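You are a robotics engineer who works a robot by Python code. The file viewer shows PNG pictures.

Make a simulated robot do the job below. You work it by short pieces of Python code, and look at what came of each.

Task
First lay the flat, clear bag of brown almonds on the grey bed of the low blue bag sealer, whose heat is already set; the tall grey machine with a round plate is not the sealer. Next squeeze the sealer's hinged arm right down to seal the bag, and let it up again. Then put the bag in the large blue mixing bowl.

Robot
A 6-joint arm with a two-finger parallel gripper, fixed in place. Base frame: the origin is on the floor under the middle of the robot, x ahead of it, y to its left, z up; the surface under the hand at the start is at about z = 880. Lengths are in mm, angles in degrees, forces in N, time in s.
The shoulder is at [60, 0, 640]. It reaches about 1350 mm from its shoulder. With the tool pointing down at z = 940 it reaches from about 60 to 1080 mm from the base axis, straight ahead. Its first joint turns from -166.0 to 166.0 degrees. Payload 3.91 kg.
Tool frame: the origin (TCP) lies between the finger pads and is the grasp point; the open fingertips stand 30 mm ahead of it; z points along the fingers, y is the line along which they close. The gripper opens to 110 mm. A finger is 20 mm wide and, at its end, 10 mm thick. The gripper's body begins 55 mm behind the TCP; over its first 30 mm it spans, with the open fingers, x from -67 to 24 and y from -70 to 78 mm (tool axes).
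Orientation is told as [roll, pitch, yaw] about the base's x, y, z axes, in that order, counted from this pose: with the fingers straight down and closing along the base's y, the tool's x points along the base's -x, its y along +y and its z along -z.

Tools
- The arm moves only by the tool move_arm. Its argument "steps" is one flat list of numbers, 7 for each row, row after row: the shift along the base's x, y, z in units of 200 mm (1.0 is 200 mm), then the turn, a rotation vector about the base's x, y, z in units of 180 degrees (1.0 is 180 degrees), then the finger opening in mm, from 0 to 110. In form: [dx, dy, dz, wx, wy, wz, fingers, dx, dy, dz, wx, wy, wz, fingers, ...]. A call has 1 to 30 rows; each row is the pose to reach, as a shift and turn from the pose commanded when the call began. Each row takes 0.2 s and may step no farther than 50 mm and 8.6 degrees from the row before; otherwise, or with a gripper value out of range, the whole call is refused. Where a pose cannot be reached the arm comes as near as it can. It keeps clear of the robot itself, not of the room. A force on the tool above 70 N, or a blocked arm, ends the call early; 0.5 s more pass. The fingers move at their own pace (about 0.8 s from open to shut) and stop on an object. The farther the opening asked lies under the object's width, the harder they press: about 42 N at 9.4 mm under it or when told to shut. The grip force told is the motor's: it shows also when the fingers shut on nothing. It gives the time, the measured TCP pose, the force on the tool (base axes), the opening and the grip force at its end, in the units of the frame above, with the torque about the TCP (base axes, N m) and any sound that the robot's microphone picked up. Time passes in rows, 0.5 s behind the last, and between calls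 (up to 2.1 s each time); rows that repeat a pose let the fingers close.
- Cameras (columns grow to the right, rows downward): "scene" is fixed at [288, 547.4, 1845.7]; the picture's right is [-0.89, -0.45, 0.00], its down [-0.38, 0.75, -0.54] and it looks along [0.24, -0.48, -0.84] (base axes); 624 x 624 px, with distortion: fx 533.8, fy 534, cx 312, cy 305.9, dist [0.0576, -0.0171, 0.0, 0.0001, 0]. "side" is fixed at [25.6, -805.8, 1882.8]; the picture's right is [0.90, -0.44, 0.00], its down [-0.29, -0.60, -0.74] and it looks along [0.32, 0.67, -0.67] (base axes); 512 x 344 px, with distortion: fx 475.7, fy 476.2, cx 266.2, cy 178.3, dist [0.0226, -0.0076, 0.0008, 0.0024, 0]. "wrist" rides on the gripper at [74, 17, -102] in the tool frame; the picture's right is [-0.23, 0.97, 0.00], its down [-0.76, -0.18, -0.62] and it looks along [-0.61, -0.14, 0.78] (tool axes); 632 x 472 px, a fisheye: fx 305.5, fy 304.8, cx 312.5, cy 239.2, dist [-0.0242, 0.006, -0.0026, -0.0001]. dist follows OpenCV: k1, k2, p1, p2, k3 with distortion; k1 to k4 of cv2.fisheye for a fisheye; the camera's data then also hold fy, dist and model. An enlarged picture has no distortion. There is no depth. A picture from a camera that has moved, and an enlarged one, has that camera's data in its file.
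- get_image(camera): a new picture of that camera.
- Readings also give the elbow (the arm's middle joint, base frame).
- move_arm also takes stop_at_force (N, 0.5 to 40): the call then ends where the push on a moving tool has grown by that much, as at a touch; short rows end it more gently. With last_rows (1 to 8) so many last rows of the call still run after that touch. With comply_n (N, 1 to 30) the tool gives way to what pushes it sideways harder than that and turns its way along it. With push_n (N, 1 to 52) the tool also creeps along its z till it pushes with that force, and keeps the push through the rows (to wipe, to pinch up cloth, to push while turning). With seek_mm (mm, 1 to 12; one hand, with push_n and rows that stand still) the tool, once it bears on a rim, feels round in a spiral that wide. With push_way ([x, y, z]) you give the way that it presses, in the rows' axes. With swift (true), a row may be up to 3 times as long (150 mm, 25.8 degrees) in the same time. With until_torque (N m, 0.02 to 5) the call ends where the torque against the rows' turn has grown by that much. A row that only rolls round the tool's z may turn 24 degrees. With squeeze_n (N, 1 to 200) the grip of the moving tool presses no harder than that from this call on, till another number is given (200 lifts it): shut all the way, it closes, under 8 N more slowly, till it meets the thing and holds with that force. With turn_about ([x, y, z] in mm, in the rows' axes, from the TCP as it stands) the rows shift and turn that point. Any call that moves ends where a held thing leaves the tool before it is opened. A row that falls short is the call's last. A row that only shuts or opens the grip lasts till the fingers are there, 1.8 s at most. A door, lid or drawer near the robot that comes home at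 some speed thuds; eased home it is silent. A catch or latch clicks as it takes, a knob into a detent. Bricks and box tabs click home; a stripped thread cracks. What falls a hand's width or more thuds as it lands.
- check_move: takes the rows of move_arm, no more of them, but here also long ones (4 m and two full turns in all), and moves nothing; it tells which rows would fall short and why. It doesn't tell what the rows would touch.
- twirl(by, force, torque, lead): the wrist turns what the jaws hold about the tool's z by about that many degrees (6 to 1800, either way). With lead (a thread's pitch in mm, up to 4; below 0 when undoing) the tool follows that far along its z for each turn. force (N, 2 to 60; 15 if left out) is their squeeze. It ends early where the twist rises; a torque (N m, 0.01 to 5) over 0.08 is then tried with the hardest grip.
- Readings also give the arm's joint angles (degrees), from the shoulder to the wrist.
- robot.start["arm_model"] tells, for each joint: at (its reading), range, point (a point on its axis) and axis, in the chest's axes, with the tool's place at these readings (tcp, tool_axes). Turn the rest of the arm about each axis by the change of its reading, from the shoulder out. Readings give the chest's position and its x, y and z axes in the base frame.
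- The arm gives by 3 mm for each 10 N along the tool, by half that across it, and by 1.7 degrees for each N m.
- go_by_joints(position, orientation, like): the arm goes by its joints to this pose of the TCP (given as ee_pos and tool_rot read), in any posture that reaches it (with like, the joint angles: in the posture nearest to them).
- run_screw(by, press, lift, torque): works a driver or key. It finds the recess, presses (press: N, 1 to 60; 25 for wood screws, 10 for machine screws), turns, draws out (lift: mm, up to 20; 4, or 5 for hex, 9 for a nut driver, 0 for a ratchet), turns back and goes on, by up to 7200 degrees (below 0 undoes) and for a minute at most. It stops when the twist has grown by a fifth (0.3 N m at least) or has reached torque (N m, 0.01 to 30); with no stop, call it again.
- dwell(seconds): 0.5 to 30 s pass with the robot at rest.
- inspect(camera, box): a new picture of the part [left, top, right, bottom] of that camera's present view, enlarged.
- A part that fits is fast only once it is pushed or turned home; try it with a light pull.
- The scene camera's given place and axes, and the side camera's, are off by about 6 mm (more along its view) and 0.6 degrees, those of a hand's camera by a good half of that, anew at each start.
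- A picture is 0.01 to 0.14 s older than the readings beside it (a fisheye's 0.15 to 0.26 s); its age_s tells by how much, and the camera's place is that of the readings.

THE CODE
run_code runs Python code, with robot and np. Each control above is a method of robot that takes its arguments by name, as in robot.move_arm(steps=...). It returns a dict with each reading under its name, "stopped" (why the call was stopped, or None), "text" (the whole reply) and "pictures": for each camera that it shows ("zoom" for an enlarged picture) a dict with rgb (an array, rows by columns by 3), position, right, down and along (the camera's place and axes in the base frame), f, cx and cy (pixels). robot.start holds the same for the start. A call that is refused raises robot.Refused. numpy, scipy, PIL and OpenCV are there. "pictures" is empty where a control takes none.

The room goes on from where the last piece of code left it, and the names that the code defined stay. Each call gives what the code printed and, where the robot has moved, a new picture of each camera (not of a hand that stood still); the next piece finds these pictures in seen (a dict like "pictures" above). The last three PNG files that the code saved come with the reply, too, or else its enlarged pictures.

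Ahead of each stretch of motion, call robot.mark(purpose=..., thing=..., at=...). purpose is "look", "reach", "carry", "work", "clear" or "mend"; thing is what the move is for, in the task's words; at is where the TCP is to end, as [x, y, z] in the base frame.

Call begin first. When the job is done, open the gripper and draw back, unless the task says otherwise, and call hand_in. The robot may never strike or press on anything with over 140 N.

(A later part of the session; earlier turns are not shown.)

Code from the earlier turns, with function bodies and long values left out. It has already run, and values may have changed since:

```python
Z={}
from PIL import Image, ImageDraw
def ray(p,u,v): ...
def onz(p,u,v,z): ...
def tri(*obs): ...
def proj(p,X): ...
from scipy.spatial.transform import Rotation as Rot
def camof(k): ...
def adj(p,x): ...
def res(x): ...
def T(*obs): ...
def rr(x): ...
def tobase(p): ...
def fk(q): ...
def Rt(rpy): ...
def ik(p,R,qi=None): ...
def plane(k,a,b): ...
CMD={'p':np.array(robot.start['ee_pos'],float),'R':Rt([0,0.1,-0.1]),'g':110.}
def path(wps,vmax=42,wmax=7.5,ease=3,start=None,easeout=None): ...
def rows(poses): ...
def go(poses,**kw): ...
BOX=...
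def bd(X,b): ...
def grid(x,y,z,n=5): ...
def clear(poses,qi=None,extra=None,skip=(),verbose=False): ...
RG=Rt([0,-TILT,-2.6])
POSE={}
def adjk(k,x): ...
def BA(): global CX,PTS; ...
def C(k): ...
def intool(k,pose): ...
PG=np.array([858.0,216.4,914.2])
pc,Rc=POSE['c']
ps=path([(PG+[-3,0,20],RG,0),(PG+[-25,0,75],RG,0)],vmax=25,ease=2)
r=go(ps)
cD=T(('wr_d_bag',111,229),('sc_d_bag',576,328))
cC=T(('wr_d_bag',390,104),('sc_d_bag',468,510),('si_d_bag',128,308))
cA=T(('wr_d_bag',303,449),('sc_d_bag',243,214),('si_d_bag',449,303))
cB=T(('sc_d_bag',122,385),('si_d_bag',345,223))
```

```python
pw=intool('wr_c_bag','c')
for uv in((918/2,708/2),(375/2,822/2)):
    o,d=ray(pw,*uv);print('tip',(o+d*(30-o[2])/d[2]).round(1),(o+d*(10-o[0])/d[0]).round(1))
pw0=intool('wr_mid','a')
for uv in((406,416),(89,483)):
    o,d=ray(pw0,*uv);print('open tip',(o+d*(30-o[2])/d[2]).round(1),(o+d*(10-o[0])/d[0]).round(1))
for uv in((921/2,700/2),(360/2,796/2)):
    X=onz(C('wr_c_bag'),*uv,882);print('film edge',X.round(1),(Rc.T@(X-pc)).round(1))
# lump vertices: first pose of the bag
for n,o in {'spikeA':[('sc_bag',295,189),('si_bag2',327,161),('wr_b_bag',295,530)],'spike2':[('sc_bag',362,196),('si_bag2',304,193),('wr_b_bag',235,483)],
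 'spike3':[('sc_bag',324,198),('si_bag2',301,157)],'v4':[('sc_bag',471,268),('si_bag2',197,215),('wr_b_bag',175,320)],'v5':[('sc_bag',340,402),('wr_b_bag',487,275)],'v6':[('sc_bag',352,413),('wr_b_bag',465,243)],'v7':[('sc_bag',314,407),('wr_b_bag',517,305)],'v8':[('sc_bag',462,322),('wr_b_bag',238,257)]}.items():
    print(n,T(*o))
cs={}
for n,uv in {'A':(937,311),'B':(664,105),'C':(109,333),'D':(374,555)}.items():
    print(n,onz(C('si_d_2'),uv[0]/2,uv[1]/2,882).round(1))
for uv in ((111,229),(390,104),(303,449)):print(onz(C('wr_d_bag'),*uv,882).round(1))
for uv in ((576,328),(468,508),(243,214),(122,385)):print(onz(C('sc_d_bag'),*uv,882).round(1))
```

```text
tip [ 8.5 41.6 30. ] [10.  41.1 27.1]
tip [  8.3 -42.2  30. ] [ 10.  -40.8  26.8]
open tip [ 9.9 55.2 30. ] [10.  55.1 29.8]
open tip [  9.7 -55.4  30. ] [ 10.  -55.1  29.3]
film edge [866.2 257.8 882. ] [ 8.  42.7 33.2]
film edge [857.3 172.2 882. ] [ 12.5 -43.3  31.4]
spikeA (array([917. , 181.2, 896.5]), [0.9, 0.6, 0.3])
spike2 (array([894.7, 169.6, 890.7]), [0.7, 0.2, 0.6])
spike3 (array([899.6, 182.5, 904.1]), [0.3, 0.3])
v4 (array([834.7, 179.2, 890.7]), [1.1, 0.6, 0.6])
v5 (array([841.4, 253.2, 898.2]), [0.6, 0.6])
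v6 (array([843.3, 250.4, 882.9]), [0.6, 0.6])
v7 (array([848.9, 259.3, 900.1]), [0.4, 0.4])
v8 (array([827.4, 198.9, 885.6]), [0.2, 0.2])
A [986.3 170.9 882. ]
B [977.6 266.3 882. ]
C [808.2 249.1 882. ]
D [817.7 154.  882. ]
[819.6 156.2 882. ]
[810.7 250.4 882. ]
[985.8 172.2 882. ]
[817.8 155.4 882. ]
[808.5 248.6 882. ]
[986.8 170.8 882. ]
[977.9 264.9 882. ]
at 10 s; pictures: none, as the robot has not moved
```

```python
for uv in((918/2,708/2),(1036/2,1075/2),(375/2,822/2),(262/2,1195/2)):
    o,d=ray(pw,*uv);print('pad edge',(o+d*(10-o[0])/d[0]).round(1))
for n,uv in {'A':(846,386),'B':(688,231),'C':(210,363),'D':(359,528)}.items():
    print(n,onz(C('si_c_bag'),uv[0]/2,uv[1]/2,882).round(1))
print(Z['wr_c_bag']['age_s'],Z['si_c_bag']['age_s'])
BOX['hub']=([508,48,1135],[545,70,1175])
for tilt in (0,8,15,25):
    R=Rt([0,-tilt,5.5]);p=np.array([868,209,879+10*np.sin(np.radians(tilt))])-30*R[:,2]
    print(tilt);clear([(p,R,110)],qi=r['joint angles'] if 'joint angles' in r else None)
```

```text
pad edge [10.  41.1 27.1]
pad edge [ 10.   36.2 -42.6]
pad edge [ 10.  -40.8  26.8]
pad edge [ 10.  -35.5 -43.1]
A [984.1 166.5 882. ]
B [988.8 251.8 882. ]
C [819.2 260.2 882. ]
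D [815.4 174.3 882. ]
0.229 0.094
0
[((-12, 0), ('elb', 'hub')), ((-11, 0), ('elb', 'presshead')), ((-6, 0), ('elb', 'lever')), ((0, 0), ('fore', 'hub')), ((4, 0), ('fore', 'lever')), ((15, 0), ('elb', 'presscol')), ((17, 0), ('housing', 'wall')), ((21, 0), ('bracket', 'wall')), ((22, 0), ('fore', 'presshead')), ((25, 0), ('fore', 'presscol')), ((42, 0), ('elb', 'handle'))] q end [-14.4  24.4  -0.   75.2   0.   80.3   8.9]
8
[((-7, 0), ('elb', 'hub')), ((-7, 0), ('elb', 'presshead')), ((1, 0), ('fore', 'hub')), ((4, 0), ('elb', 'lever')), ((8, 0), ('fore', 'lever')), ((18, 0), ('fore', 'presshead')), ((27, 0), ('elb', 'presscol')), ((29, 0), ('fore', 'presscol')), ((34, 0), ('housing', 'wall')), ((43, 0), ('bracket', 'wall'))] q end [-14.8  21.1   0.   80.3  -1.4  70.7   9.7]
15
[((-2, 0), ('elb', 'presshead')), ((3, 0), ('fore', 'hub')), ((8, 0), ('elb', 'hub')), ((11, 0), ('fore', 'lever')), ((16, 0), ('fore', 'presshead')), ((20, 0), ('elb', 'lever')), ((31, 0), ('fore', 'presscol')), ((43, 0), ('elb', 'presscol'))] q end [-15.1  18.4  -0.   84.7  -2.8  62.1  10.6]
25
[((3, 0), ('elb', 'presshead')), ((6, 0), ('fore', 'hub')), ((11, 0), ('fore', 'lever')), ((13, 0), ('fore', 'presshead')), ((35, 0), ('elb', 'hub')), ((35, 0), ('fore', 'presscol')), ((36, 0), ('fore', 'handle'))] q end [-15.6  14.9  -0.   90.9  -5.6  49.7  12.8]
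at 10 s; pictures: none, as the robot has not moved
```

```python
RG=Rt([0,-25,-3]);LC=np.array([868.0,207.3,895.0])
def tcp_for(c,R,zlow):
    # pad's centre line passes through c; lowest fingertip corner at zlow
    z=R[:,2];low=abs(R[2,0])*10
    s=(c[2]-(zlow+low))/(-z[2]);return c+z*s-30*z
PG=tcp_for(LC,RG,882.9);print(PG,CMD)
p0=CMD['p'].copy();R0c=CMD['R'].copy()
def slerp(Ra,Rb,t): return Rot.from_rotvec(t*Rot.from_matrix(Rb@Ra.T).as_rotvec()).as_matrix()@Ra
ps=[]
for a,z in((.1,972),(.3,968),(.55,963),(.8,957),(.95,948),(1,935),(1,922),(1,PG[2]+2.5),(1,PG[2])):
    xy=p0[:2]+a*(PG[:2]-p0[:2]);ps.append((np.r_[xy,z],slerp(R0c,RG,a),110))
clear(ps)
robot.mark(purpose='mend',thing='bag of almonds',at=[float(x) for x in PG.round()])
r=go(ps)
POSE['e']=(np.array(r['ee_pos'],float),Rt(r['tool_rot']))
Z['wr_e']=robot.inspect(camera='wrist',box=[160,40,460,300])['pictures']['zoom']
Z['si_e']=robot.inspect(camera='side',box=[250,85,400,185])['pictures']['zoom']
Z['sc_e']=robot.inspect(camera='scene',box=[240,200,420,380])['pictures']['zoom']
```

```text
[859.00541717 207.77138611 914.31541623] {'p': array([839.8, 216.3, 974.2]), 'R': array([[-0.90396586,  0.04658797,  0.42505916],
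       [ 0.039468  ,  0.99889422, -0.02554639],
       [-0.42577929, -0.00631683, -0.904805  ]]), 'g': 0.0}
[((8, 8), ('elb', 'presshead')), ((14, 8), ('fore', 'hub')), ((19, 8), ('fore', 'lever')), ((19, 8), ('fore', 'presshead')), ((34, 8), ('elb', 'hub')), ((39, 8), ('fore', 'handle')), ((42, 6), ('fore', 'presscol'))] q end [-16.5  15.5   0.   89.6 -10.4  51.6  24.3]
time: 12.6
ee_pos: [860.4, 206.2, 914.7]
tool_rot: [0.0, -25.2, -2.7]
ft_force: [0.1, 0.6, 0.6]
moment: [-0.02, -0.03, -0.02]
gripper_width: 109.6
grasp_force: 0.0
joint angles: [-16.5, 14.9, 0.0, 90.0, -10.3, 51.3, 24.0]
elbow: [247.9, 55.0, 1202.0]
joints allow a turn about the tool's z of: [140.0, -190.0]
chest position: [63.0, 1.2, 638.4]
chest axes: [[1.0, 0.0, -0.0042], [0.0, 1.0, -0.0009], [0.0042, 0.0009, 1.0]]
at 13 s; pictures: scene, wrist, side, 051_zoom.png, 052_zoom.png, 053_zoom.png
```

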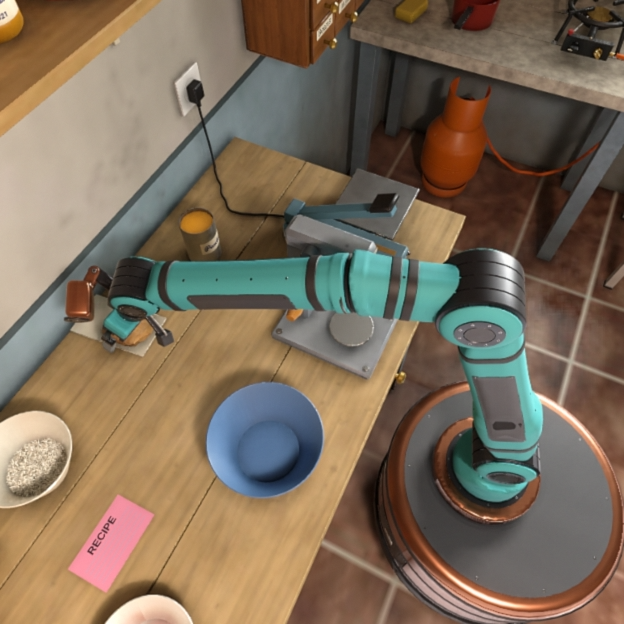

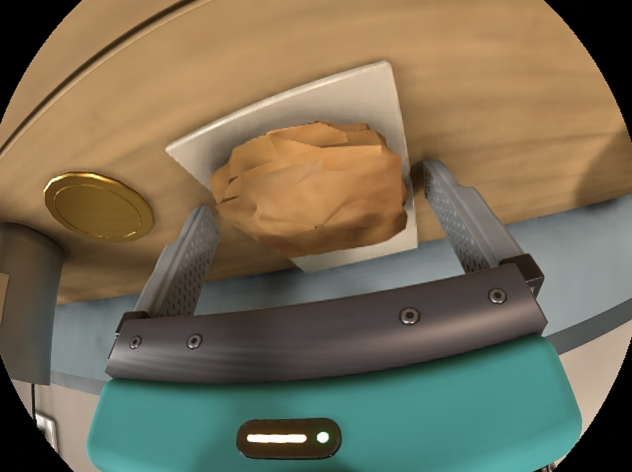

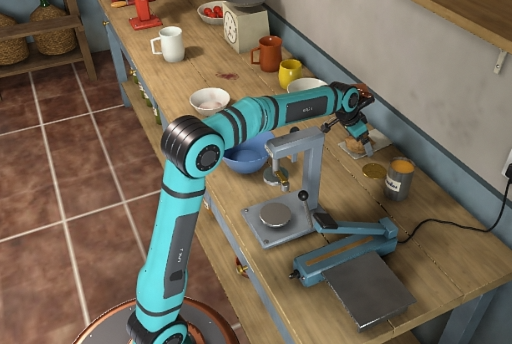

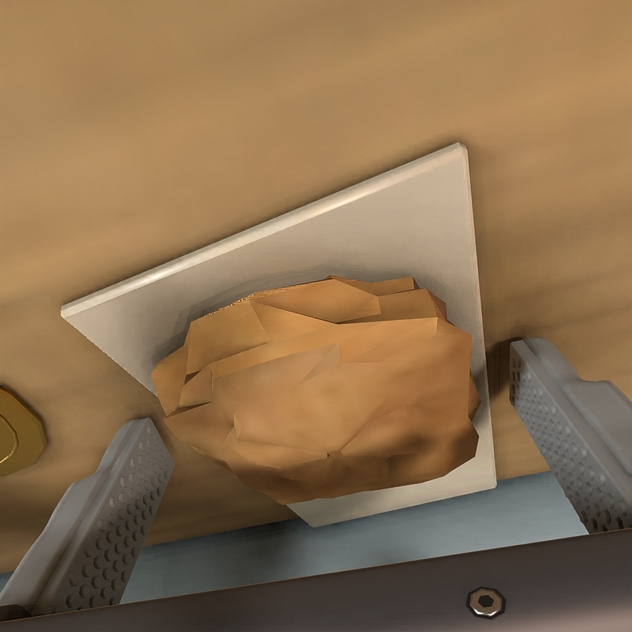

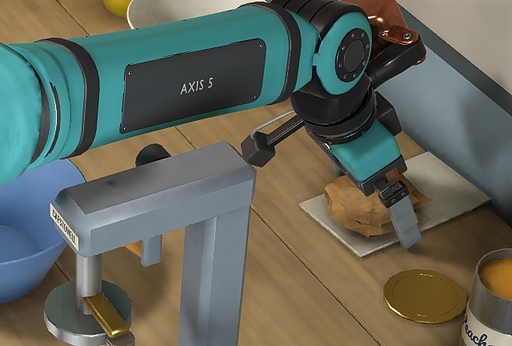

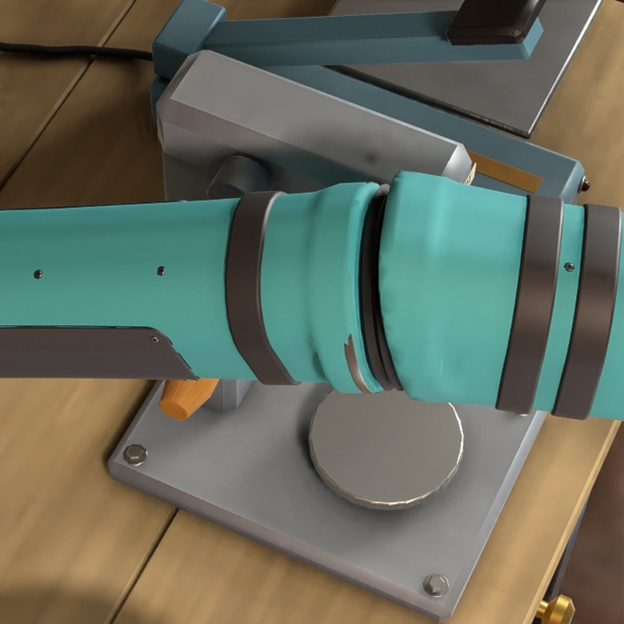

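```python
r=go([(PG,RG,0)],squeeze_n=8)
POSE['f']=(np.array(r['ee_pos'],float),Rt(r['tool_rot']))
Z['wr_f']=robot.inspect(camera='wrist',box=[160,40,460,300])['pictures']['zoom']
Z['si_f2']=robot.inspect(camera='side',box=[320,110,410,170])['pictures']['zoom']
```

```text
time: 14.7
ee_pos: [858.8, 206.3, 916.3]
tool_rot: [0.1, -25.1, -3.0]
ft_force: [-0.3, 1.1, 1.4]
mean force: [-0.16, 0.06, 0.93]
moment: [0.03, 0.01, 0.07]
gripper_width: 84.9
grasp_force: 3.2
joint angles: [-16.5, 15.0, 0.0, 89.9, -10.3, 51.5, 24.1]
elbow: [249.7, 56.4, 1200.0]
joints allow a turn about the tool's z of: [140.0, -190.0]
chest position: [62.9, 1.2, 638.4]
chest axes: [[1.0, 0.0001, -0.004], [-0.0001, 1.0, -0.001], [0.004, 0.001, 1.0]]
at 15 s; pictures: scene, wrist, side, 056_zoom.png, 057_zoom.png
```

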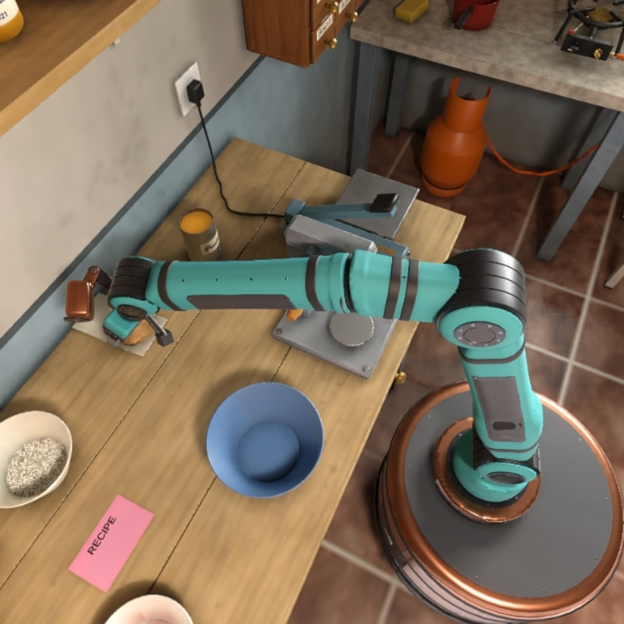

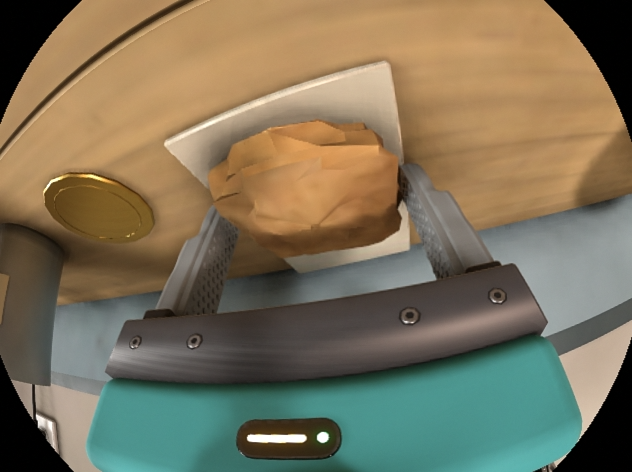

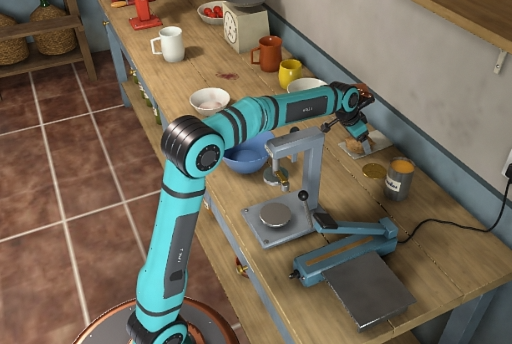

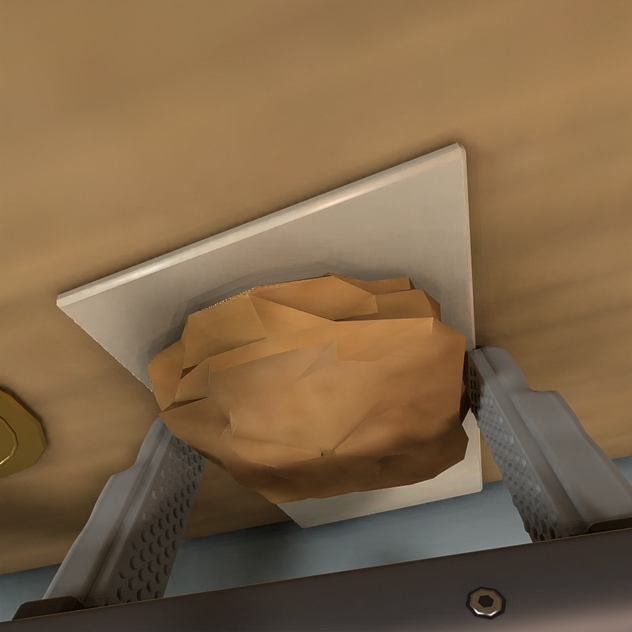

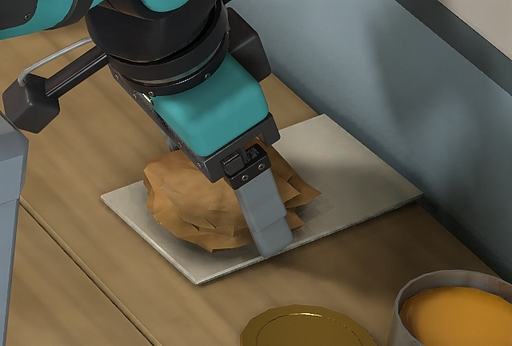

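```python
ims=[]
for k,pose,g in(('wr_e','e',109.6),('wr_f','f',84.9),('wr_c_bag','c',76.6)):
    p=intool(k,pose);S=2.5
    im=Image.fromarray(Z[k]['rgb']).resize((int(632*S),int(632*S)),Image.LANCZOS);dr=ImageDraw.Draw(im)
    for sgn in(1,-1):
        for x in(10,-10):
            for z in range(-50,31,10):
                u,v=proj(p,[x,sgn*g/2,z])*S;dr.ellipse([u-2.5,v-2.5,u+2.5,v+2.5],fill='red' if x>0 else 'lime')
    ims.append(im.crop((0,int(320*S),int(632*S),int(632*S))))
W=Image.new('RGB',(ims[0].width,ims[0].height*3))
for i,im in enumerate(ims):W.paste(im,(0,i*im.height))
W.resize((W.width*2//3,W.height*2//3),Image.LANCZOS).save('splay.png')
for uv in((57,303),(464,150),(303,527),(481,491)):print(onz(C('wr_f'),*uv,882).round(1))
for n,uv in {'A':(422,194),'B':(325,114),'C':(100,196),'D':(196,281)}.items():print(n,onz(C('si_f2'),*uv,882).round(1))
```

```text
[813.2 160.  882. ]
[808.1 250.4 882. ]
[977.7 167.6 882. ]
[973.6 258.  882. ]
A [983. 166. 882.]
B [979.2 258.3 882. ]
C [808.8 249.5 882. ]
D [815.3 157.1 882. ]
at 15 s; pictures: splay.png
```

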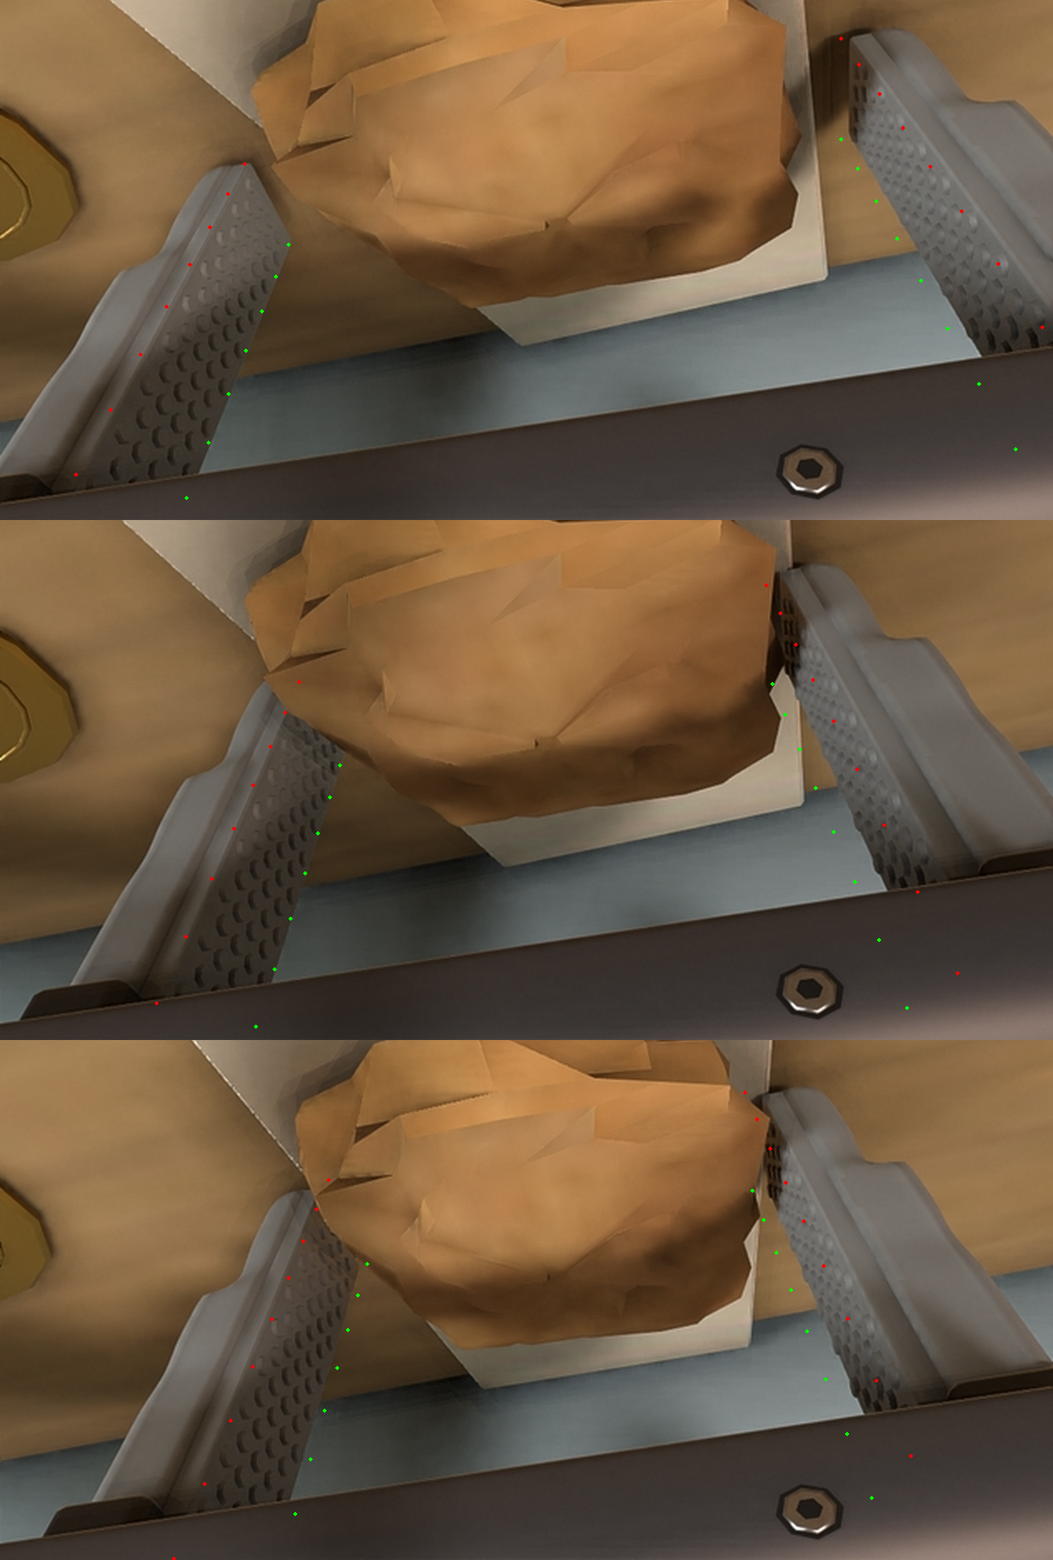

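```python
ps=[];LC2=np.array([838.,255,895])
for t in(.08,.25,.48,.72,.91,1,1):
    R=Rt([0,-(25-17*t),-3]);c=LC+t*(LC2-LC);ps.append((tcp_for(c,R,882.9-0.9*t),R,0))
clear(ps,qi=r['joint angles'])
r=go(ps)
POSE['g']=(np.array(r['ee_pos'],float),Rt(r['tool_rot']));print(CMD['p'])
Z['wr_g']=robot.inspect(camera='wrist',box=[160,40,460,300])['pictures']['zoom']
Z['si_g']=robot.inspect(camera='side',box=[305,105,395,165])['pictures']['zoom']
Z['sc_g']=robot.inspect(camera='scene',box=[45,280,175,410])['pictures']['zoom']
```

```text
[((9, 0), ('elb', 'presshead')), ((15, 0), ('fore', 'hub')), ((21, 0), ('fore', 'lever')), ((21, 0), ('fore', 'presshead')), ((26, 4), ('elb', 'hub')), ((36, 6), ('elb', 'lever')), ((41, 0), ('fore', 'handle')), ((44, 0), ('fore', 'presscol'))] q end [-18.9  19.8   0.   81.9  -3.1  70.9  22.7]
time: 16.5
ee_pos: [836.3, 253.8, 914.8]
tool_rot: [-0.2, -8.0, -2.9]
ft_force: [1.9, -0.8, 4.8]
moment: [-0.12, -0.04, -0.01]
gripper_width: 78.5
grasp_force: 4.9
joint angles: [-18.9, 19.3, 0.0, 82.0, -3.1, 71.1, 22.7]
elbow: [286.2, 79.7, 1184.0]
joints allow a turn about the tool's z of: [150.0, -190.0]
chest position: [63.0, 1.2, 638.4]
chest axes: [[1.0, 0.0, -0.0042], [0.0, 1.0, -0.001], [0.0042, 0.001, 1.0]]
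[835.45972892 255.13312997 913.09977307]
at 17 s; pictures: scene, wrist, side, 060_zoom.png, 061_zoom.png, 062_zoom.png
```

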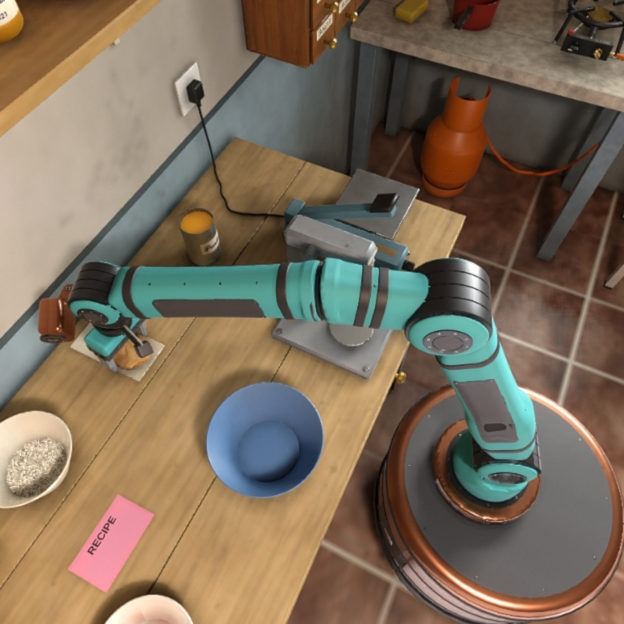

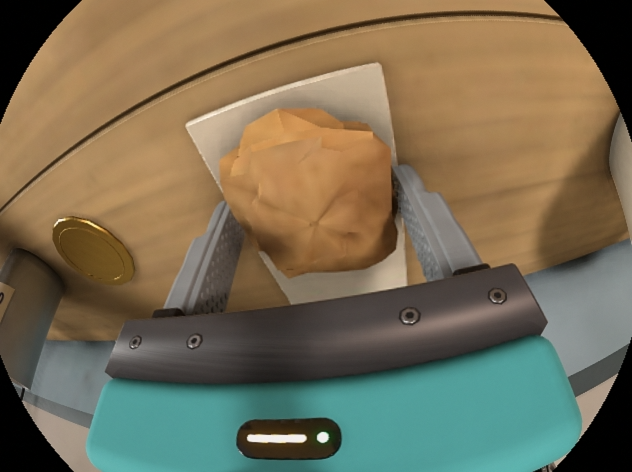

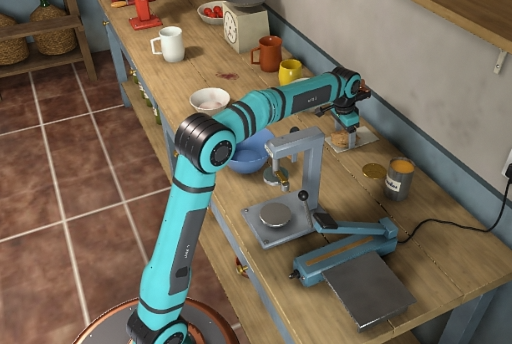

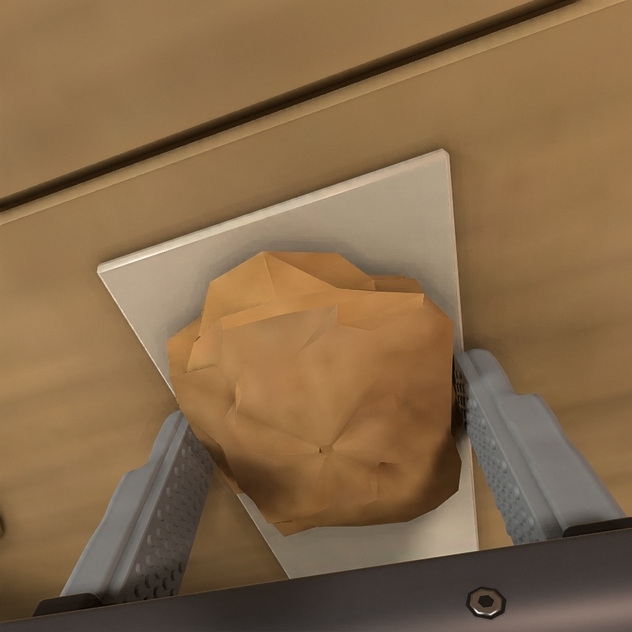

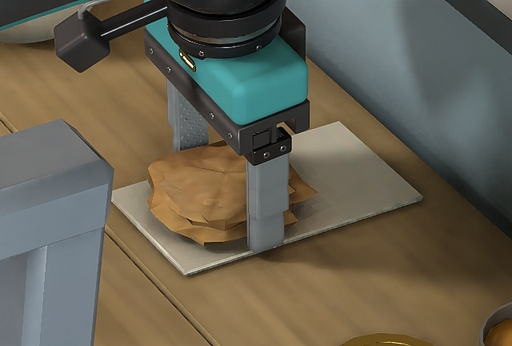

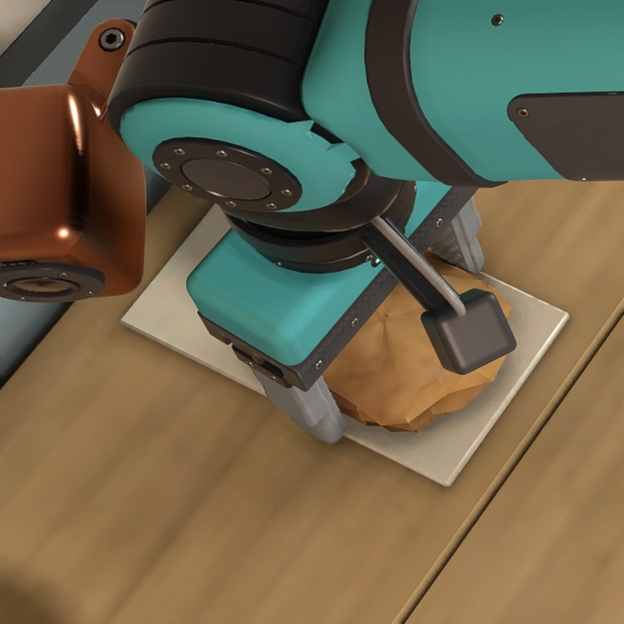

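```python
P1=CMD['p'].copy();R1=CMD['R'].copy()
robot.mark(purpose='carry',thing='bag of almonds',at=[538,-283,962])
r=go([(P1+[0,0,z],R1,0) for z in(3,8,14,18,20,20,20)])
POSE['h']=(np.array(r['ee_pos'],float),Rt(r['tool_rot']))
Z['wr_h']=robot.inspect(camera='wrist',box=[160,40,460,300])['pictures']['zoom']
Z['si_h']=robot.inspect(camera='side',box=[305,100,395,160])['pictures']['zoom']
Z['sc_h']=robot.inspect(camera='scene',box=[45,280,175,410])['pictures']['zoom']
```

```text
time: 18.0
ee_pos: [835.0, 253.7, 933.7]
tool_rot: [0.3, -8.1, -3.0]
ft_force: [0.3, -0.8, -1.3]
mean force: [-0.2, -0.2, -1.45]
moment: [0.01, 0.03, -0.01]
gripper_width: 77.6
grasp_force: 4.9
joint angles: [-18.8, 18.9, 0.0, 80.6, -2.8, 72.5, 22.5]
elbow: [283.9, 76.1, 1187.6]
joints allow a turn about the tool's z of: [150.0, -190.0]
chest position: [63.2, 1.4, 638.4]
chest axes: [[1.0, 0.0, -0.0045], [0.0, 1.0, -0.0012], [0.0045, 0.0012, 1.0]]
at 18 s; pictures: scene, wrist, side, 065_zoom.png, 066_zoom.png, 067_zoom.png
```

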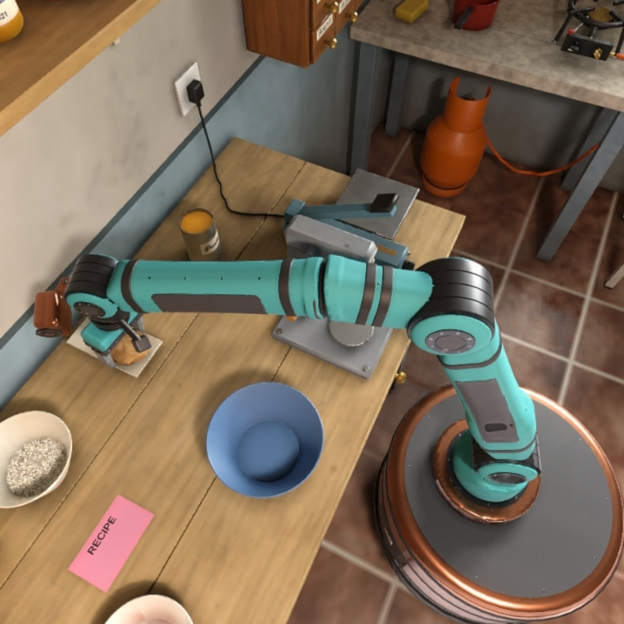

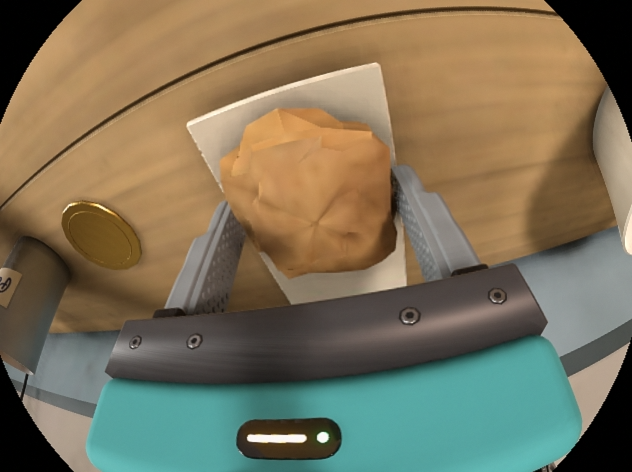

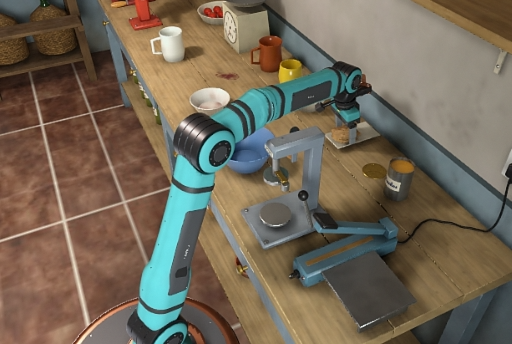

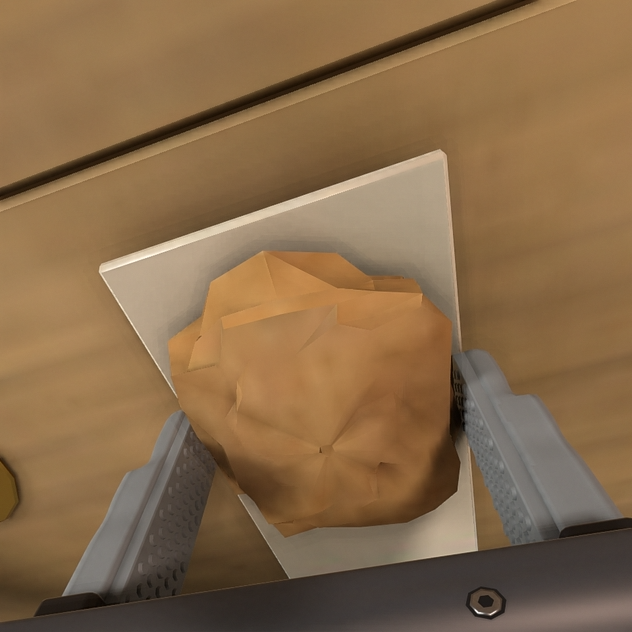

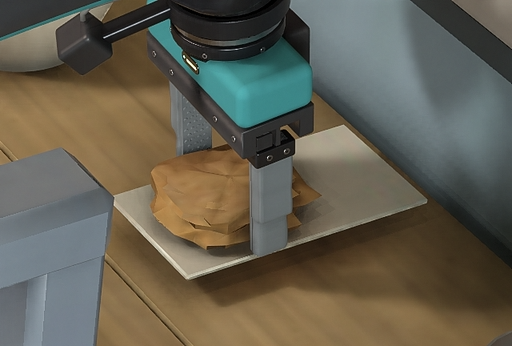

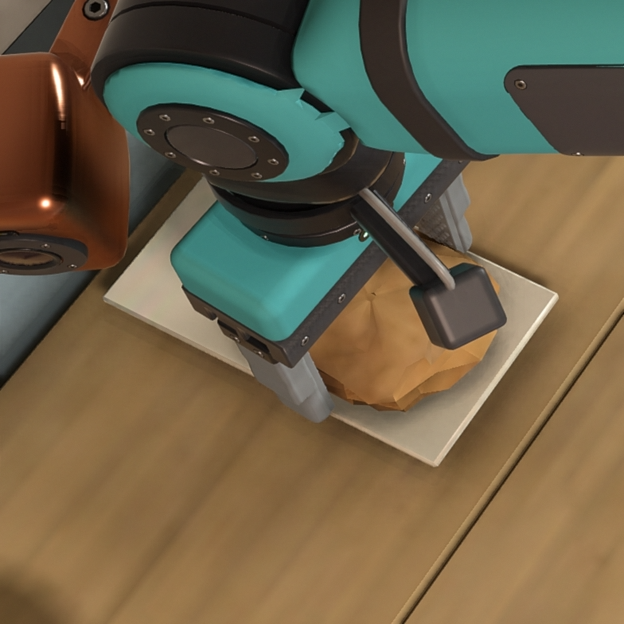

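```python
ph,Rh=POSE['h']
cC=T(('wr_h',446,155),('sc_h',438,464),('si_h',112,197));cD=T(('wr_h',100,271),('sc_h',558,295),('si_h',187,276));cB=T(('sc_h',104,298),('si_h',346,125));pole=T(('wr_h',326,451),('sc_h',372,294))
cA=onz(C('si_h'),427,199,cB[0][2]);print(cA,cB,cC,cD,pole)
cB,cC,cD=cB[0],cC[0],cD[0]
mouth=(cA+cB)/2;end=(cC+cD)/2;ax=mouth-end;print(mouth,end,np.linalg.norm(ax),np.degrees(np.arctan2(ax[1],ax[0])),np.degrees(np.arcsin(ax[2]/np.linalg.norm(ax))))
print(Rh.T@(mouth-ph),Rh.T@(end-ph))
for k,uv in(('strip',(10,306)),('strip',(22,326)),('strip',(336,176)),('strip',(349,195)),('bedcorner',(350,246))):print(k,onz(C('si_seal2'),*uv,927).round(1))
for n,o in {'arm top near, hinge':[('si_seal2',408,141),('sc_seal',127,204)],'arm top far, hinge':[('si_seal2',403,114),('sc_seal',105,233)],'arm bottom far':[('sc_seal',447,246),('si_seal2',53,128)],'arm end':[('sc_seal',465,213),('si_seal2',76,162)]}.items():print(n,T(*o))
for uv in((76,162),(394,170),(175,136),(408,141)):
    o,d=ray(C('si_seal2'),*uv);print('arm side at y=-195',(o+d*(-195-o[1])/d[1]).round(1))
```

```text
[952.84968442 209.85270806 901.4       ] (array([953.1, 295.1, 901.4]), [0.5, 0.5]) (array([783.1, 296.8, 900.6]), [1.3, 0.5, 1.3]) (array([783.7, 211.8, 899.5]), [1.2, 1.0, 0.3]) (array([840.8, 252.6, 920.7]), [1.6, 1.6])
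[952.97484221 252.47635403 901.4       ] [783.4  254.3  900.05] 169.5900212126792 -0.6161479401261588 0.45610065214260664
[-112.15010936    4.69789052   48.61207154] [55.78762497 -2.23772218 26.03797226]
strip [ 439.5 -171.6  927. ]
strip [ 438.7 -185.3  927. ]
strip [ 639.6 -172.5  927. ]
strip [ 638.  -186.6  927. ]
bedcorner [ 617.9 -215.5  927. ]
arm top near, hinge (array([ 665.2, -191.2,  960.1]), [1.0, 1.0])
arm top far, hinge (array([ 673.5, -171.3,  954.6]), [5.1, 5.1])
arm bottom far (array([ 458.8, -166.7, 1046.3]), [0.1, 0.1])
arm end (array([ 457.6, -191.3, 1047.9]), [0.9, 0.9])
arm side at y=-195 [ 454.1 -195.  1052.8]
arm side at y=-195 [ 657.3 -195.   945.8]
arm side at y=-195 [ 509.8 -195.  1043.8]
arm side at y=-195 [ 662.2 -195.   966.1]
at 18 s; pictures: none, as the robot has not moved
```

```python
BAGC=(np.array([cA,cB,cC,cD])-ph)@Rh
BAG=np.array([ (1-a)*((1-b)*BAGC[0]+b*BAGC[1])+a*((1-b)*BAGC[3]+b*BAGC[2])+Rh.T@[0,0,dz] for a in np.linspace(0,1,9) for b in np.linspace(-.07,1.07,7) for dz in(0,-4)])
MOUTH=Rh.T@(mouth-ph);END=Rh.T@(end-ph)
for k in('arm1','arm2','arm3'):BOX.pop(k)
for i,x in enumerate(range(457,665,8)):
    z=1048-0.53*(x-457.6);BOX['arm%d'%i]=([x,-192,z-4.3],[x+8,-166,z+25])
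BOX['hinge']=([660,-204,927],[700,-155,958])
RS=Rt([0,-18,87.6])
PS=np.array([538.5,-157,0])-RS@MOUTH;PS[2]=927+4-(RS@END)[2]
PS[1]-=2.5   # the mouth reaches farther once flat
print('closed end touching',PS,PS+RS@MOUTH,PS+RS@END)
PIN=PS+[0,-62,12]
wps=[([815,225,1030],Rt([0,-9,0]),0),([770,40,1105],Rt([0,-12,25]),0),([700,-200,1110],Rt([0,-16,58]),0),([585,-340,1060],Rt([0,-18,82]),0),(PIN,RS,0)]
ps=path(wps,vmax=40,ease=3);print(len(ps))
clear(ps,qi=r['joint angles'],extra=BAG,verbose=True)
clear([(PS+[0,-y,4],RS,78) for y in(60,40,20,0)]+[(PS+[0,2,-8],RS,110)],qi=[30,0,0,90,-20,90,-120],extra=BAG,skip=('bed','sealer'))
print(robot.check_move(steps=rows(ps))['text'])
```

```text
closed end touching [ 538.09821247 -281.27303908  973.00290738] [ 538.5        -159.5         961.42636969] [ 538.44910638 -326.33827119  931.        ]
24
0 [834. 254. 944.] [-19.  19.   0.  79.  -3.  74.  22.]
1 [830. 250. 966.] [-19.  19.   0.  78.  -3.  76.  22.]
2 [824. 241. 998.] [-18.  18.   0.  76.  -3.  78.  20.]
3 [ 814.  223. 1032.] [-17.  16.  -0.  75.  -3.  80.  17.]
4 [ 805.  194. 1057.] [-15.  14.  -0.  75.  -2.  82.  11.]
5 [ 797.  160. 1075.] [-12.  12.  -0.  75.  -1.  82.   4.]
6 [ 789.  124. 1089.] [-9. 11. -0. 76.  1. 83. -4.]
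7 [ 781.   86. 1099.] [ -6.  10.   0.  77.   3.  83. -13.]
8 [ 772.   48. 1104.] [ -3.   8.   0.  77.   4.  83. -21.]
9 [ 762.   10. 1106.] [  1.   7.   0.  79.   6.  83. -30.]
10 [ 753.  -29. 1107.] [  5.   7.  -0.  79.   8.  84. -39.]
11 [ 744.  -67. 1108.] [  9.   6.  -0.  80.  10.  85. -48.]
12 [ 734. -105. 1109.] [ 13.   6.   0.  80.  12.  86. -57.]
13 [ 722. -143. 1110.] [ 16.   6.   0.  80.  14.  88. -66.]
14 [ 709. -180. 1110.] [ 20.   7.   0.  79.  15.  90. -75.]
15 [ 692. -216. 1109.] [ 24.   7.  -0.  79.  16.  92. -83.]
16 [ 672. -250. 1105.] [ 27.   7.  -0.  79.  17.  94. -92.]
17 [ 651. -282. 1097.] [  31.    7.   -0.   80.   17.   96. -100.]
18 [ 627. -312. 1086.] [  34.    7.    0.   82.   17.   97. -108.]
19 [ 599. -335. 1070.] [  37.    7.   -0.   84.   16.   98. -116.]
20 [ 571. -342. 1044.] [  39.    5.   -0.   88.   15.   96. -122.]
21 [ 553. -343. 1015.] [  40.    4.    0.   93.   15.   94. -126.]
22 [ 543. -343.  995.] [  40.    3.   -0.   95.   14.   92. -128.]
23 [ 538. -343.  985.] [  41.    3.    0.   97.   14.   91. -129.]
[((13, 23), ('bag', 'bed')), ((22, 0), ('elb', 'presshead')), ((24, 20), ('bag', 'arm9')), ((25, 20), ('bag', 'arm10')), ((25, 20), ('bag', 'arm11')), ((25, 20), ('bag', 'arm8')), ((26, 20), ('bag', 'arm7')), ((27, 20), ('bag', 'arm12')), ((27, 23), ('fing', 'bed')), ((28, 20), ('bag', 'arm13')), ((29, 20), ('bag', 'pad')), ((29, 21), ('bag', 'arm14')), ((29, 22), ('bag', 'arm15')), ((29, 22), ('bag', 'arm16')), ((29, 22), ('bag', 'arm17')), ((30, 11), ('wrist', 'brace')), ((30, 20), ('bag', 'arm6')), ((30, 22), ('bag', 'arm18')), ((31, 0), ('elb', 'hub')), ((31, 12), ('bracket', 'brace')), ((31, 21), ('bag', 'arm19')), ((34, 21), ('bag', 'arm20')), ((34, 21), ('bag', 'arm5')), ((35, 0), ('fore', 'hub')), ((36, 0), ('bag', 'wall')),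 ((39, 21), ('bag', 'arm21')), ((39, 21), ('bag', 'arm4')), ((42, 0), ('elb', 'lever')), ((42, 23), ('bag', 'sealer')), ((43, 11), ('fore', 'brace')), ((44, 0), ('fore', 'lever')), ((44, 21), ('bag', 'arm3'))] q end [  40.6    3.2    0.    96.7   14.1   91.4 -129.3]
[((0, 4), ('housing', 'pad')), ((8, 2), ('bag', 'arm17')), ((10, 2), ('bag', 'arm16')), ((11, 4), ('housing', 'arm0')), ((14, 2), ('bag', 'arm15')), ((14, 2), ('bag', 'arm18')), ((14, 4), ('housing', 'arm1')), ((17, 4), ('housing', 'arm2')), ((19, 2), ('bag', 'arm14')), ((20, 4), ('housing', 'arm3')), ((22, 3), ('bag', 'arm19')), ((23, 2), ('bag', 'arm13')), ((24, 4), ('housing', 'arm4')), ((26, 4), ('back', 'pad')), ((27, 2), ('bag', 'arm12')), ((28, 4), ('housing', 'arm5')), ((30, 3), ('bag', 'arm20')), ((32, 2), ('bag', 'arm11')), ((32, 4), ('housing', 'arm6')), ((33, 4), ('bracket', 'pad')), ((36, 2), ('bag', 'arm10')), ((36, 4), ('housing', 'arm7')), ((37, 4), ('back', 'arm1')), ((38, 3), ('bag', 'arm21')), ((38, 4), ('back', 'arm0')), ((39, 4), ('back', 'arm2')), ((39, 4), ('back', 'arm3')), ((39, 4), ('back', 'arm4')), ((39, 4), ('back', 'arm5')), ((40, 2), ('bag', 'arm9')), ((40, 4), ('back', 'arm7')), ((40, 4), ('back', 'arm8')), ((40, 4), ('housing', 'arm8')), ((41, 4), ('back', 'arm6')), ((41, 4), ('back', 'arm9')), ((42, 4), ('back', 'arm10')), ((43, 4), ('back', 'arm11')), ((44, 4), ('back', 'arm12'))] q end [  35.8   -0.4    0.   102.8   15.    87.8 -125.4]
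every row is in reach
at 18 s; pictures: scene, wrist, side
```

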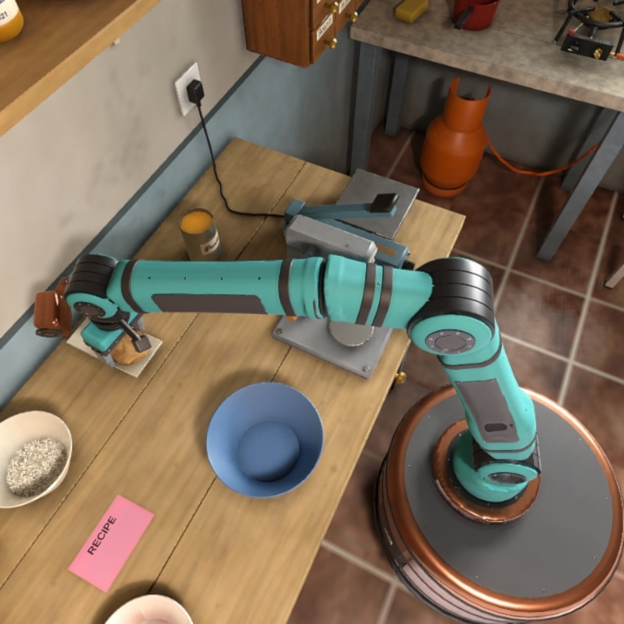

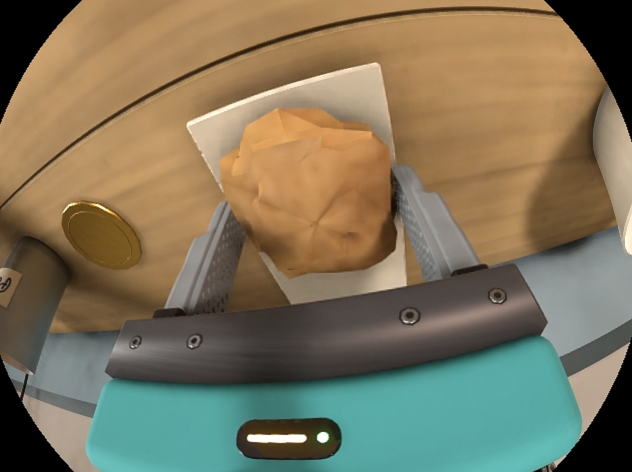

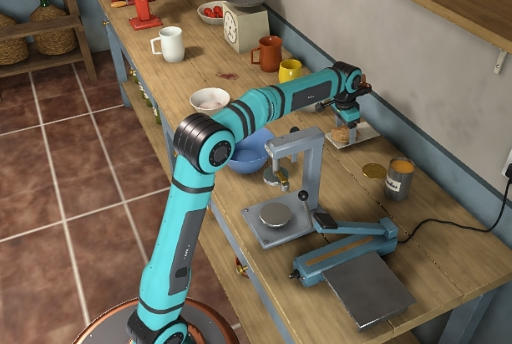

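```python
robot.mark(purpose='carry',thing='bag of almonds',at=[538,-281,966])
r=go(ps)
POSE['i']=(np.array(r['ee_pos'],float),Rt(r['tool_rot']));print(CMD['p'])
Z['wr_i']=robot.inspect(camera='wrist',box=[160,40,460,300])['pictures']['zoom']
Z['si_i']=robot.inspect(camera='side',box=[270,194,450,344])['pictures']['zoom']
Z['sc_i']=robot.inspect(camera='scene',box=[280,90,440,250])['pictures']['zoom']
```

```text
time: 24.2
ee_pos: [537.2, -343.2, 985.5]
tool_rot: [0.2, -18.1, 87.6]
ft_force: [0.5, 0.2, -1.7]
moment: [0.0, 0.01, -0.01]
gripper_width: 77.6
grasp_force: 5.2
joint angles: [40.7, 2.8, 0.0, 96.8, 14.0, 91.7, -129.3]
elbow: [113.3, -47.8, 1229.0]
joints allow a turn about the tool's z of: [300.0, -40.0]
chest position: [61.5, -1.3, 639.8]
chest axes: [[1.0, 0.0, -0.0028], [0.0, 1.0, 0.0015], [0.0028, -0.0015, 1.0]]
[ 538.09821247 -343.27303908  985.00290738]
at 24 s; pictures: scene, wrist, side, 072_zoom.png, 073_zoom.png, 074_zoom.png
```

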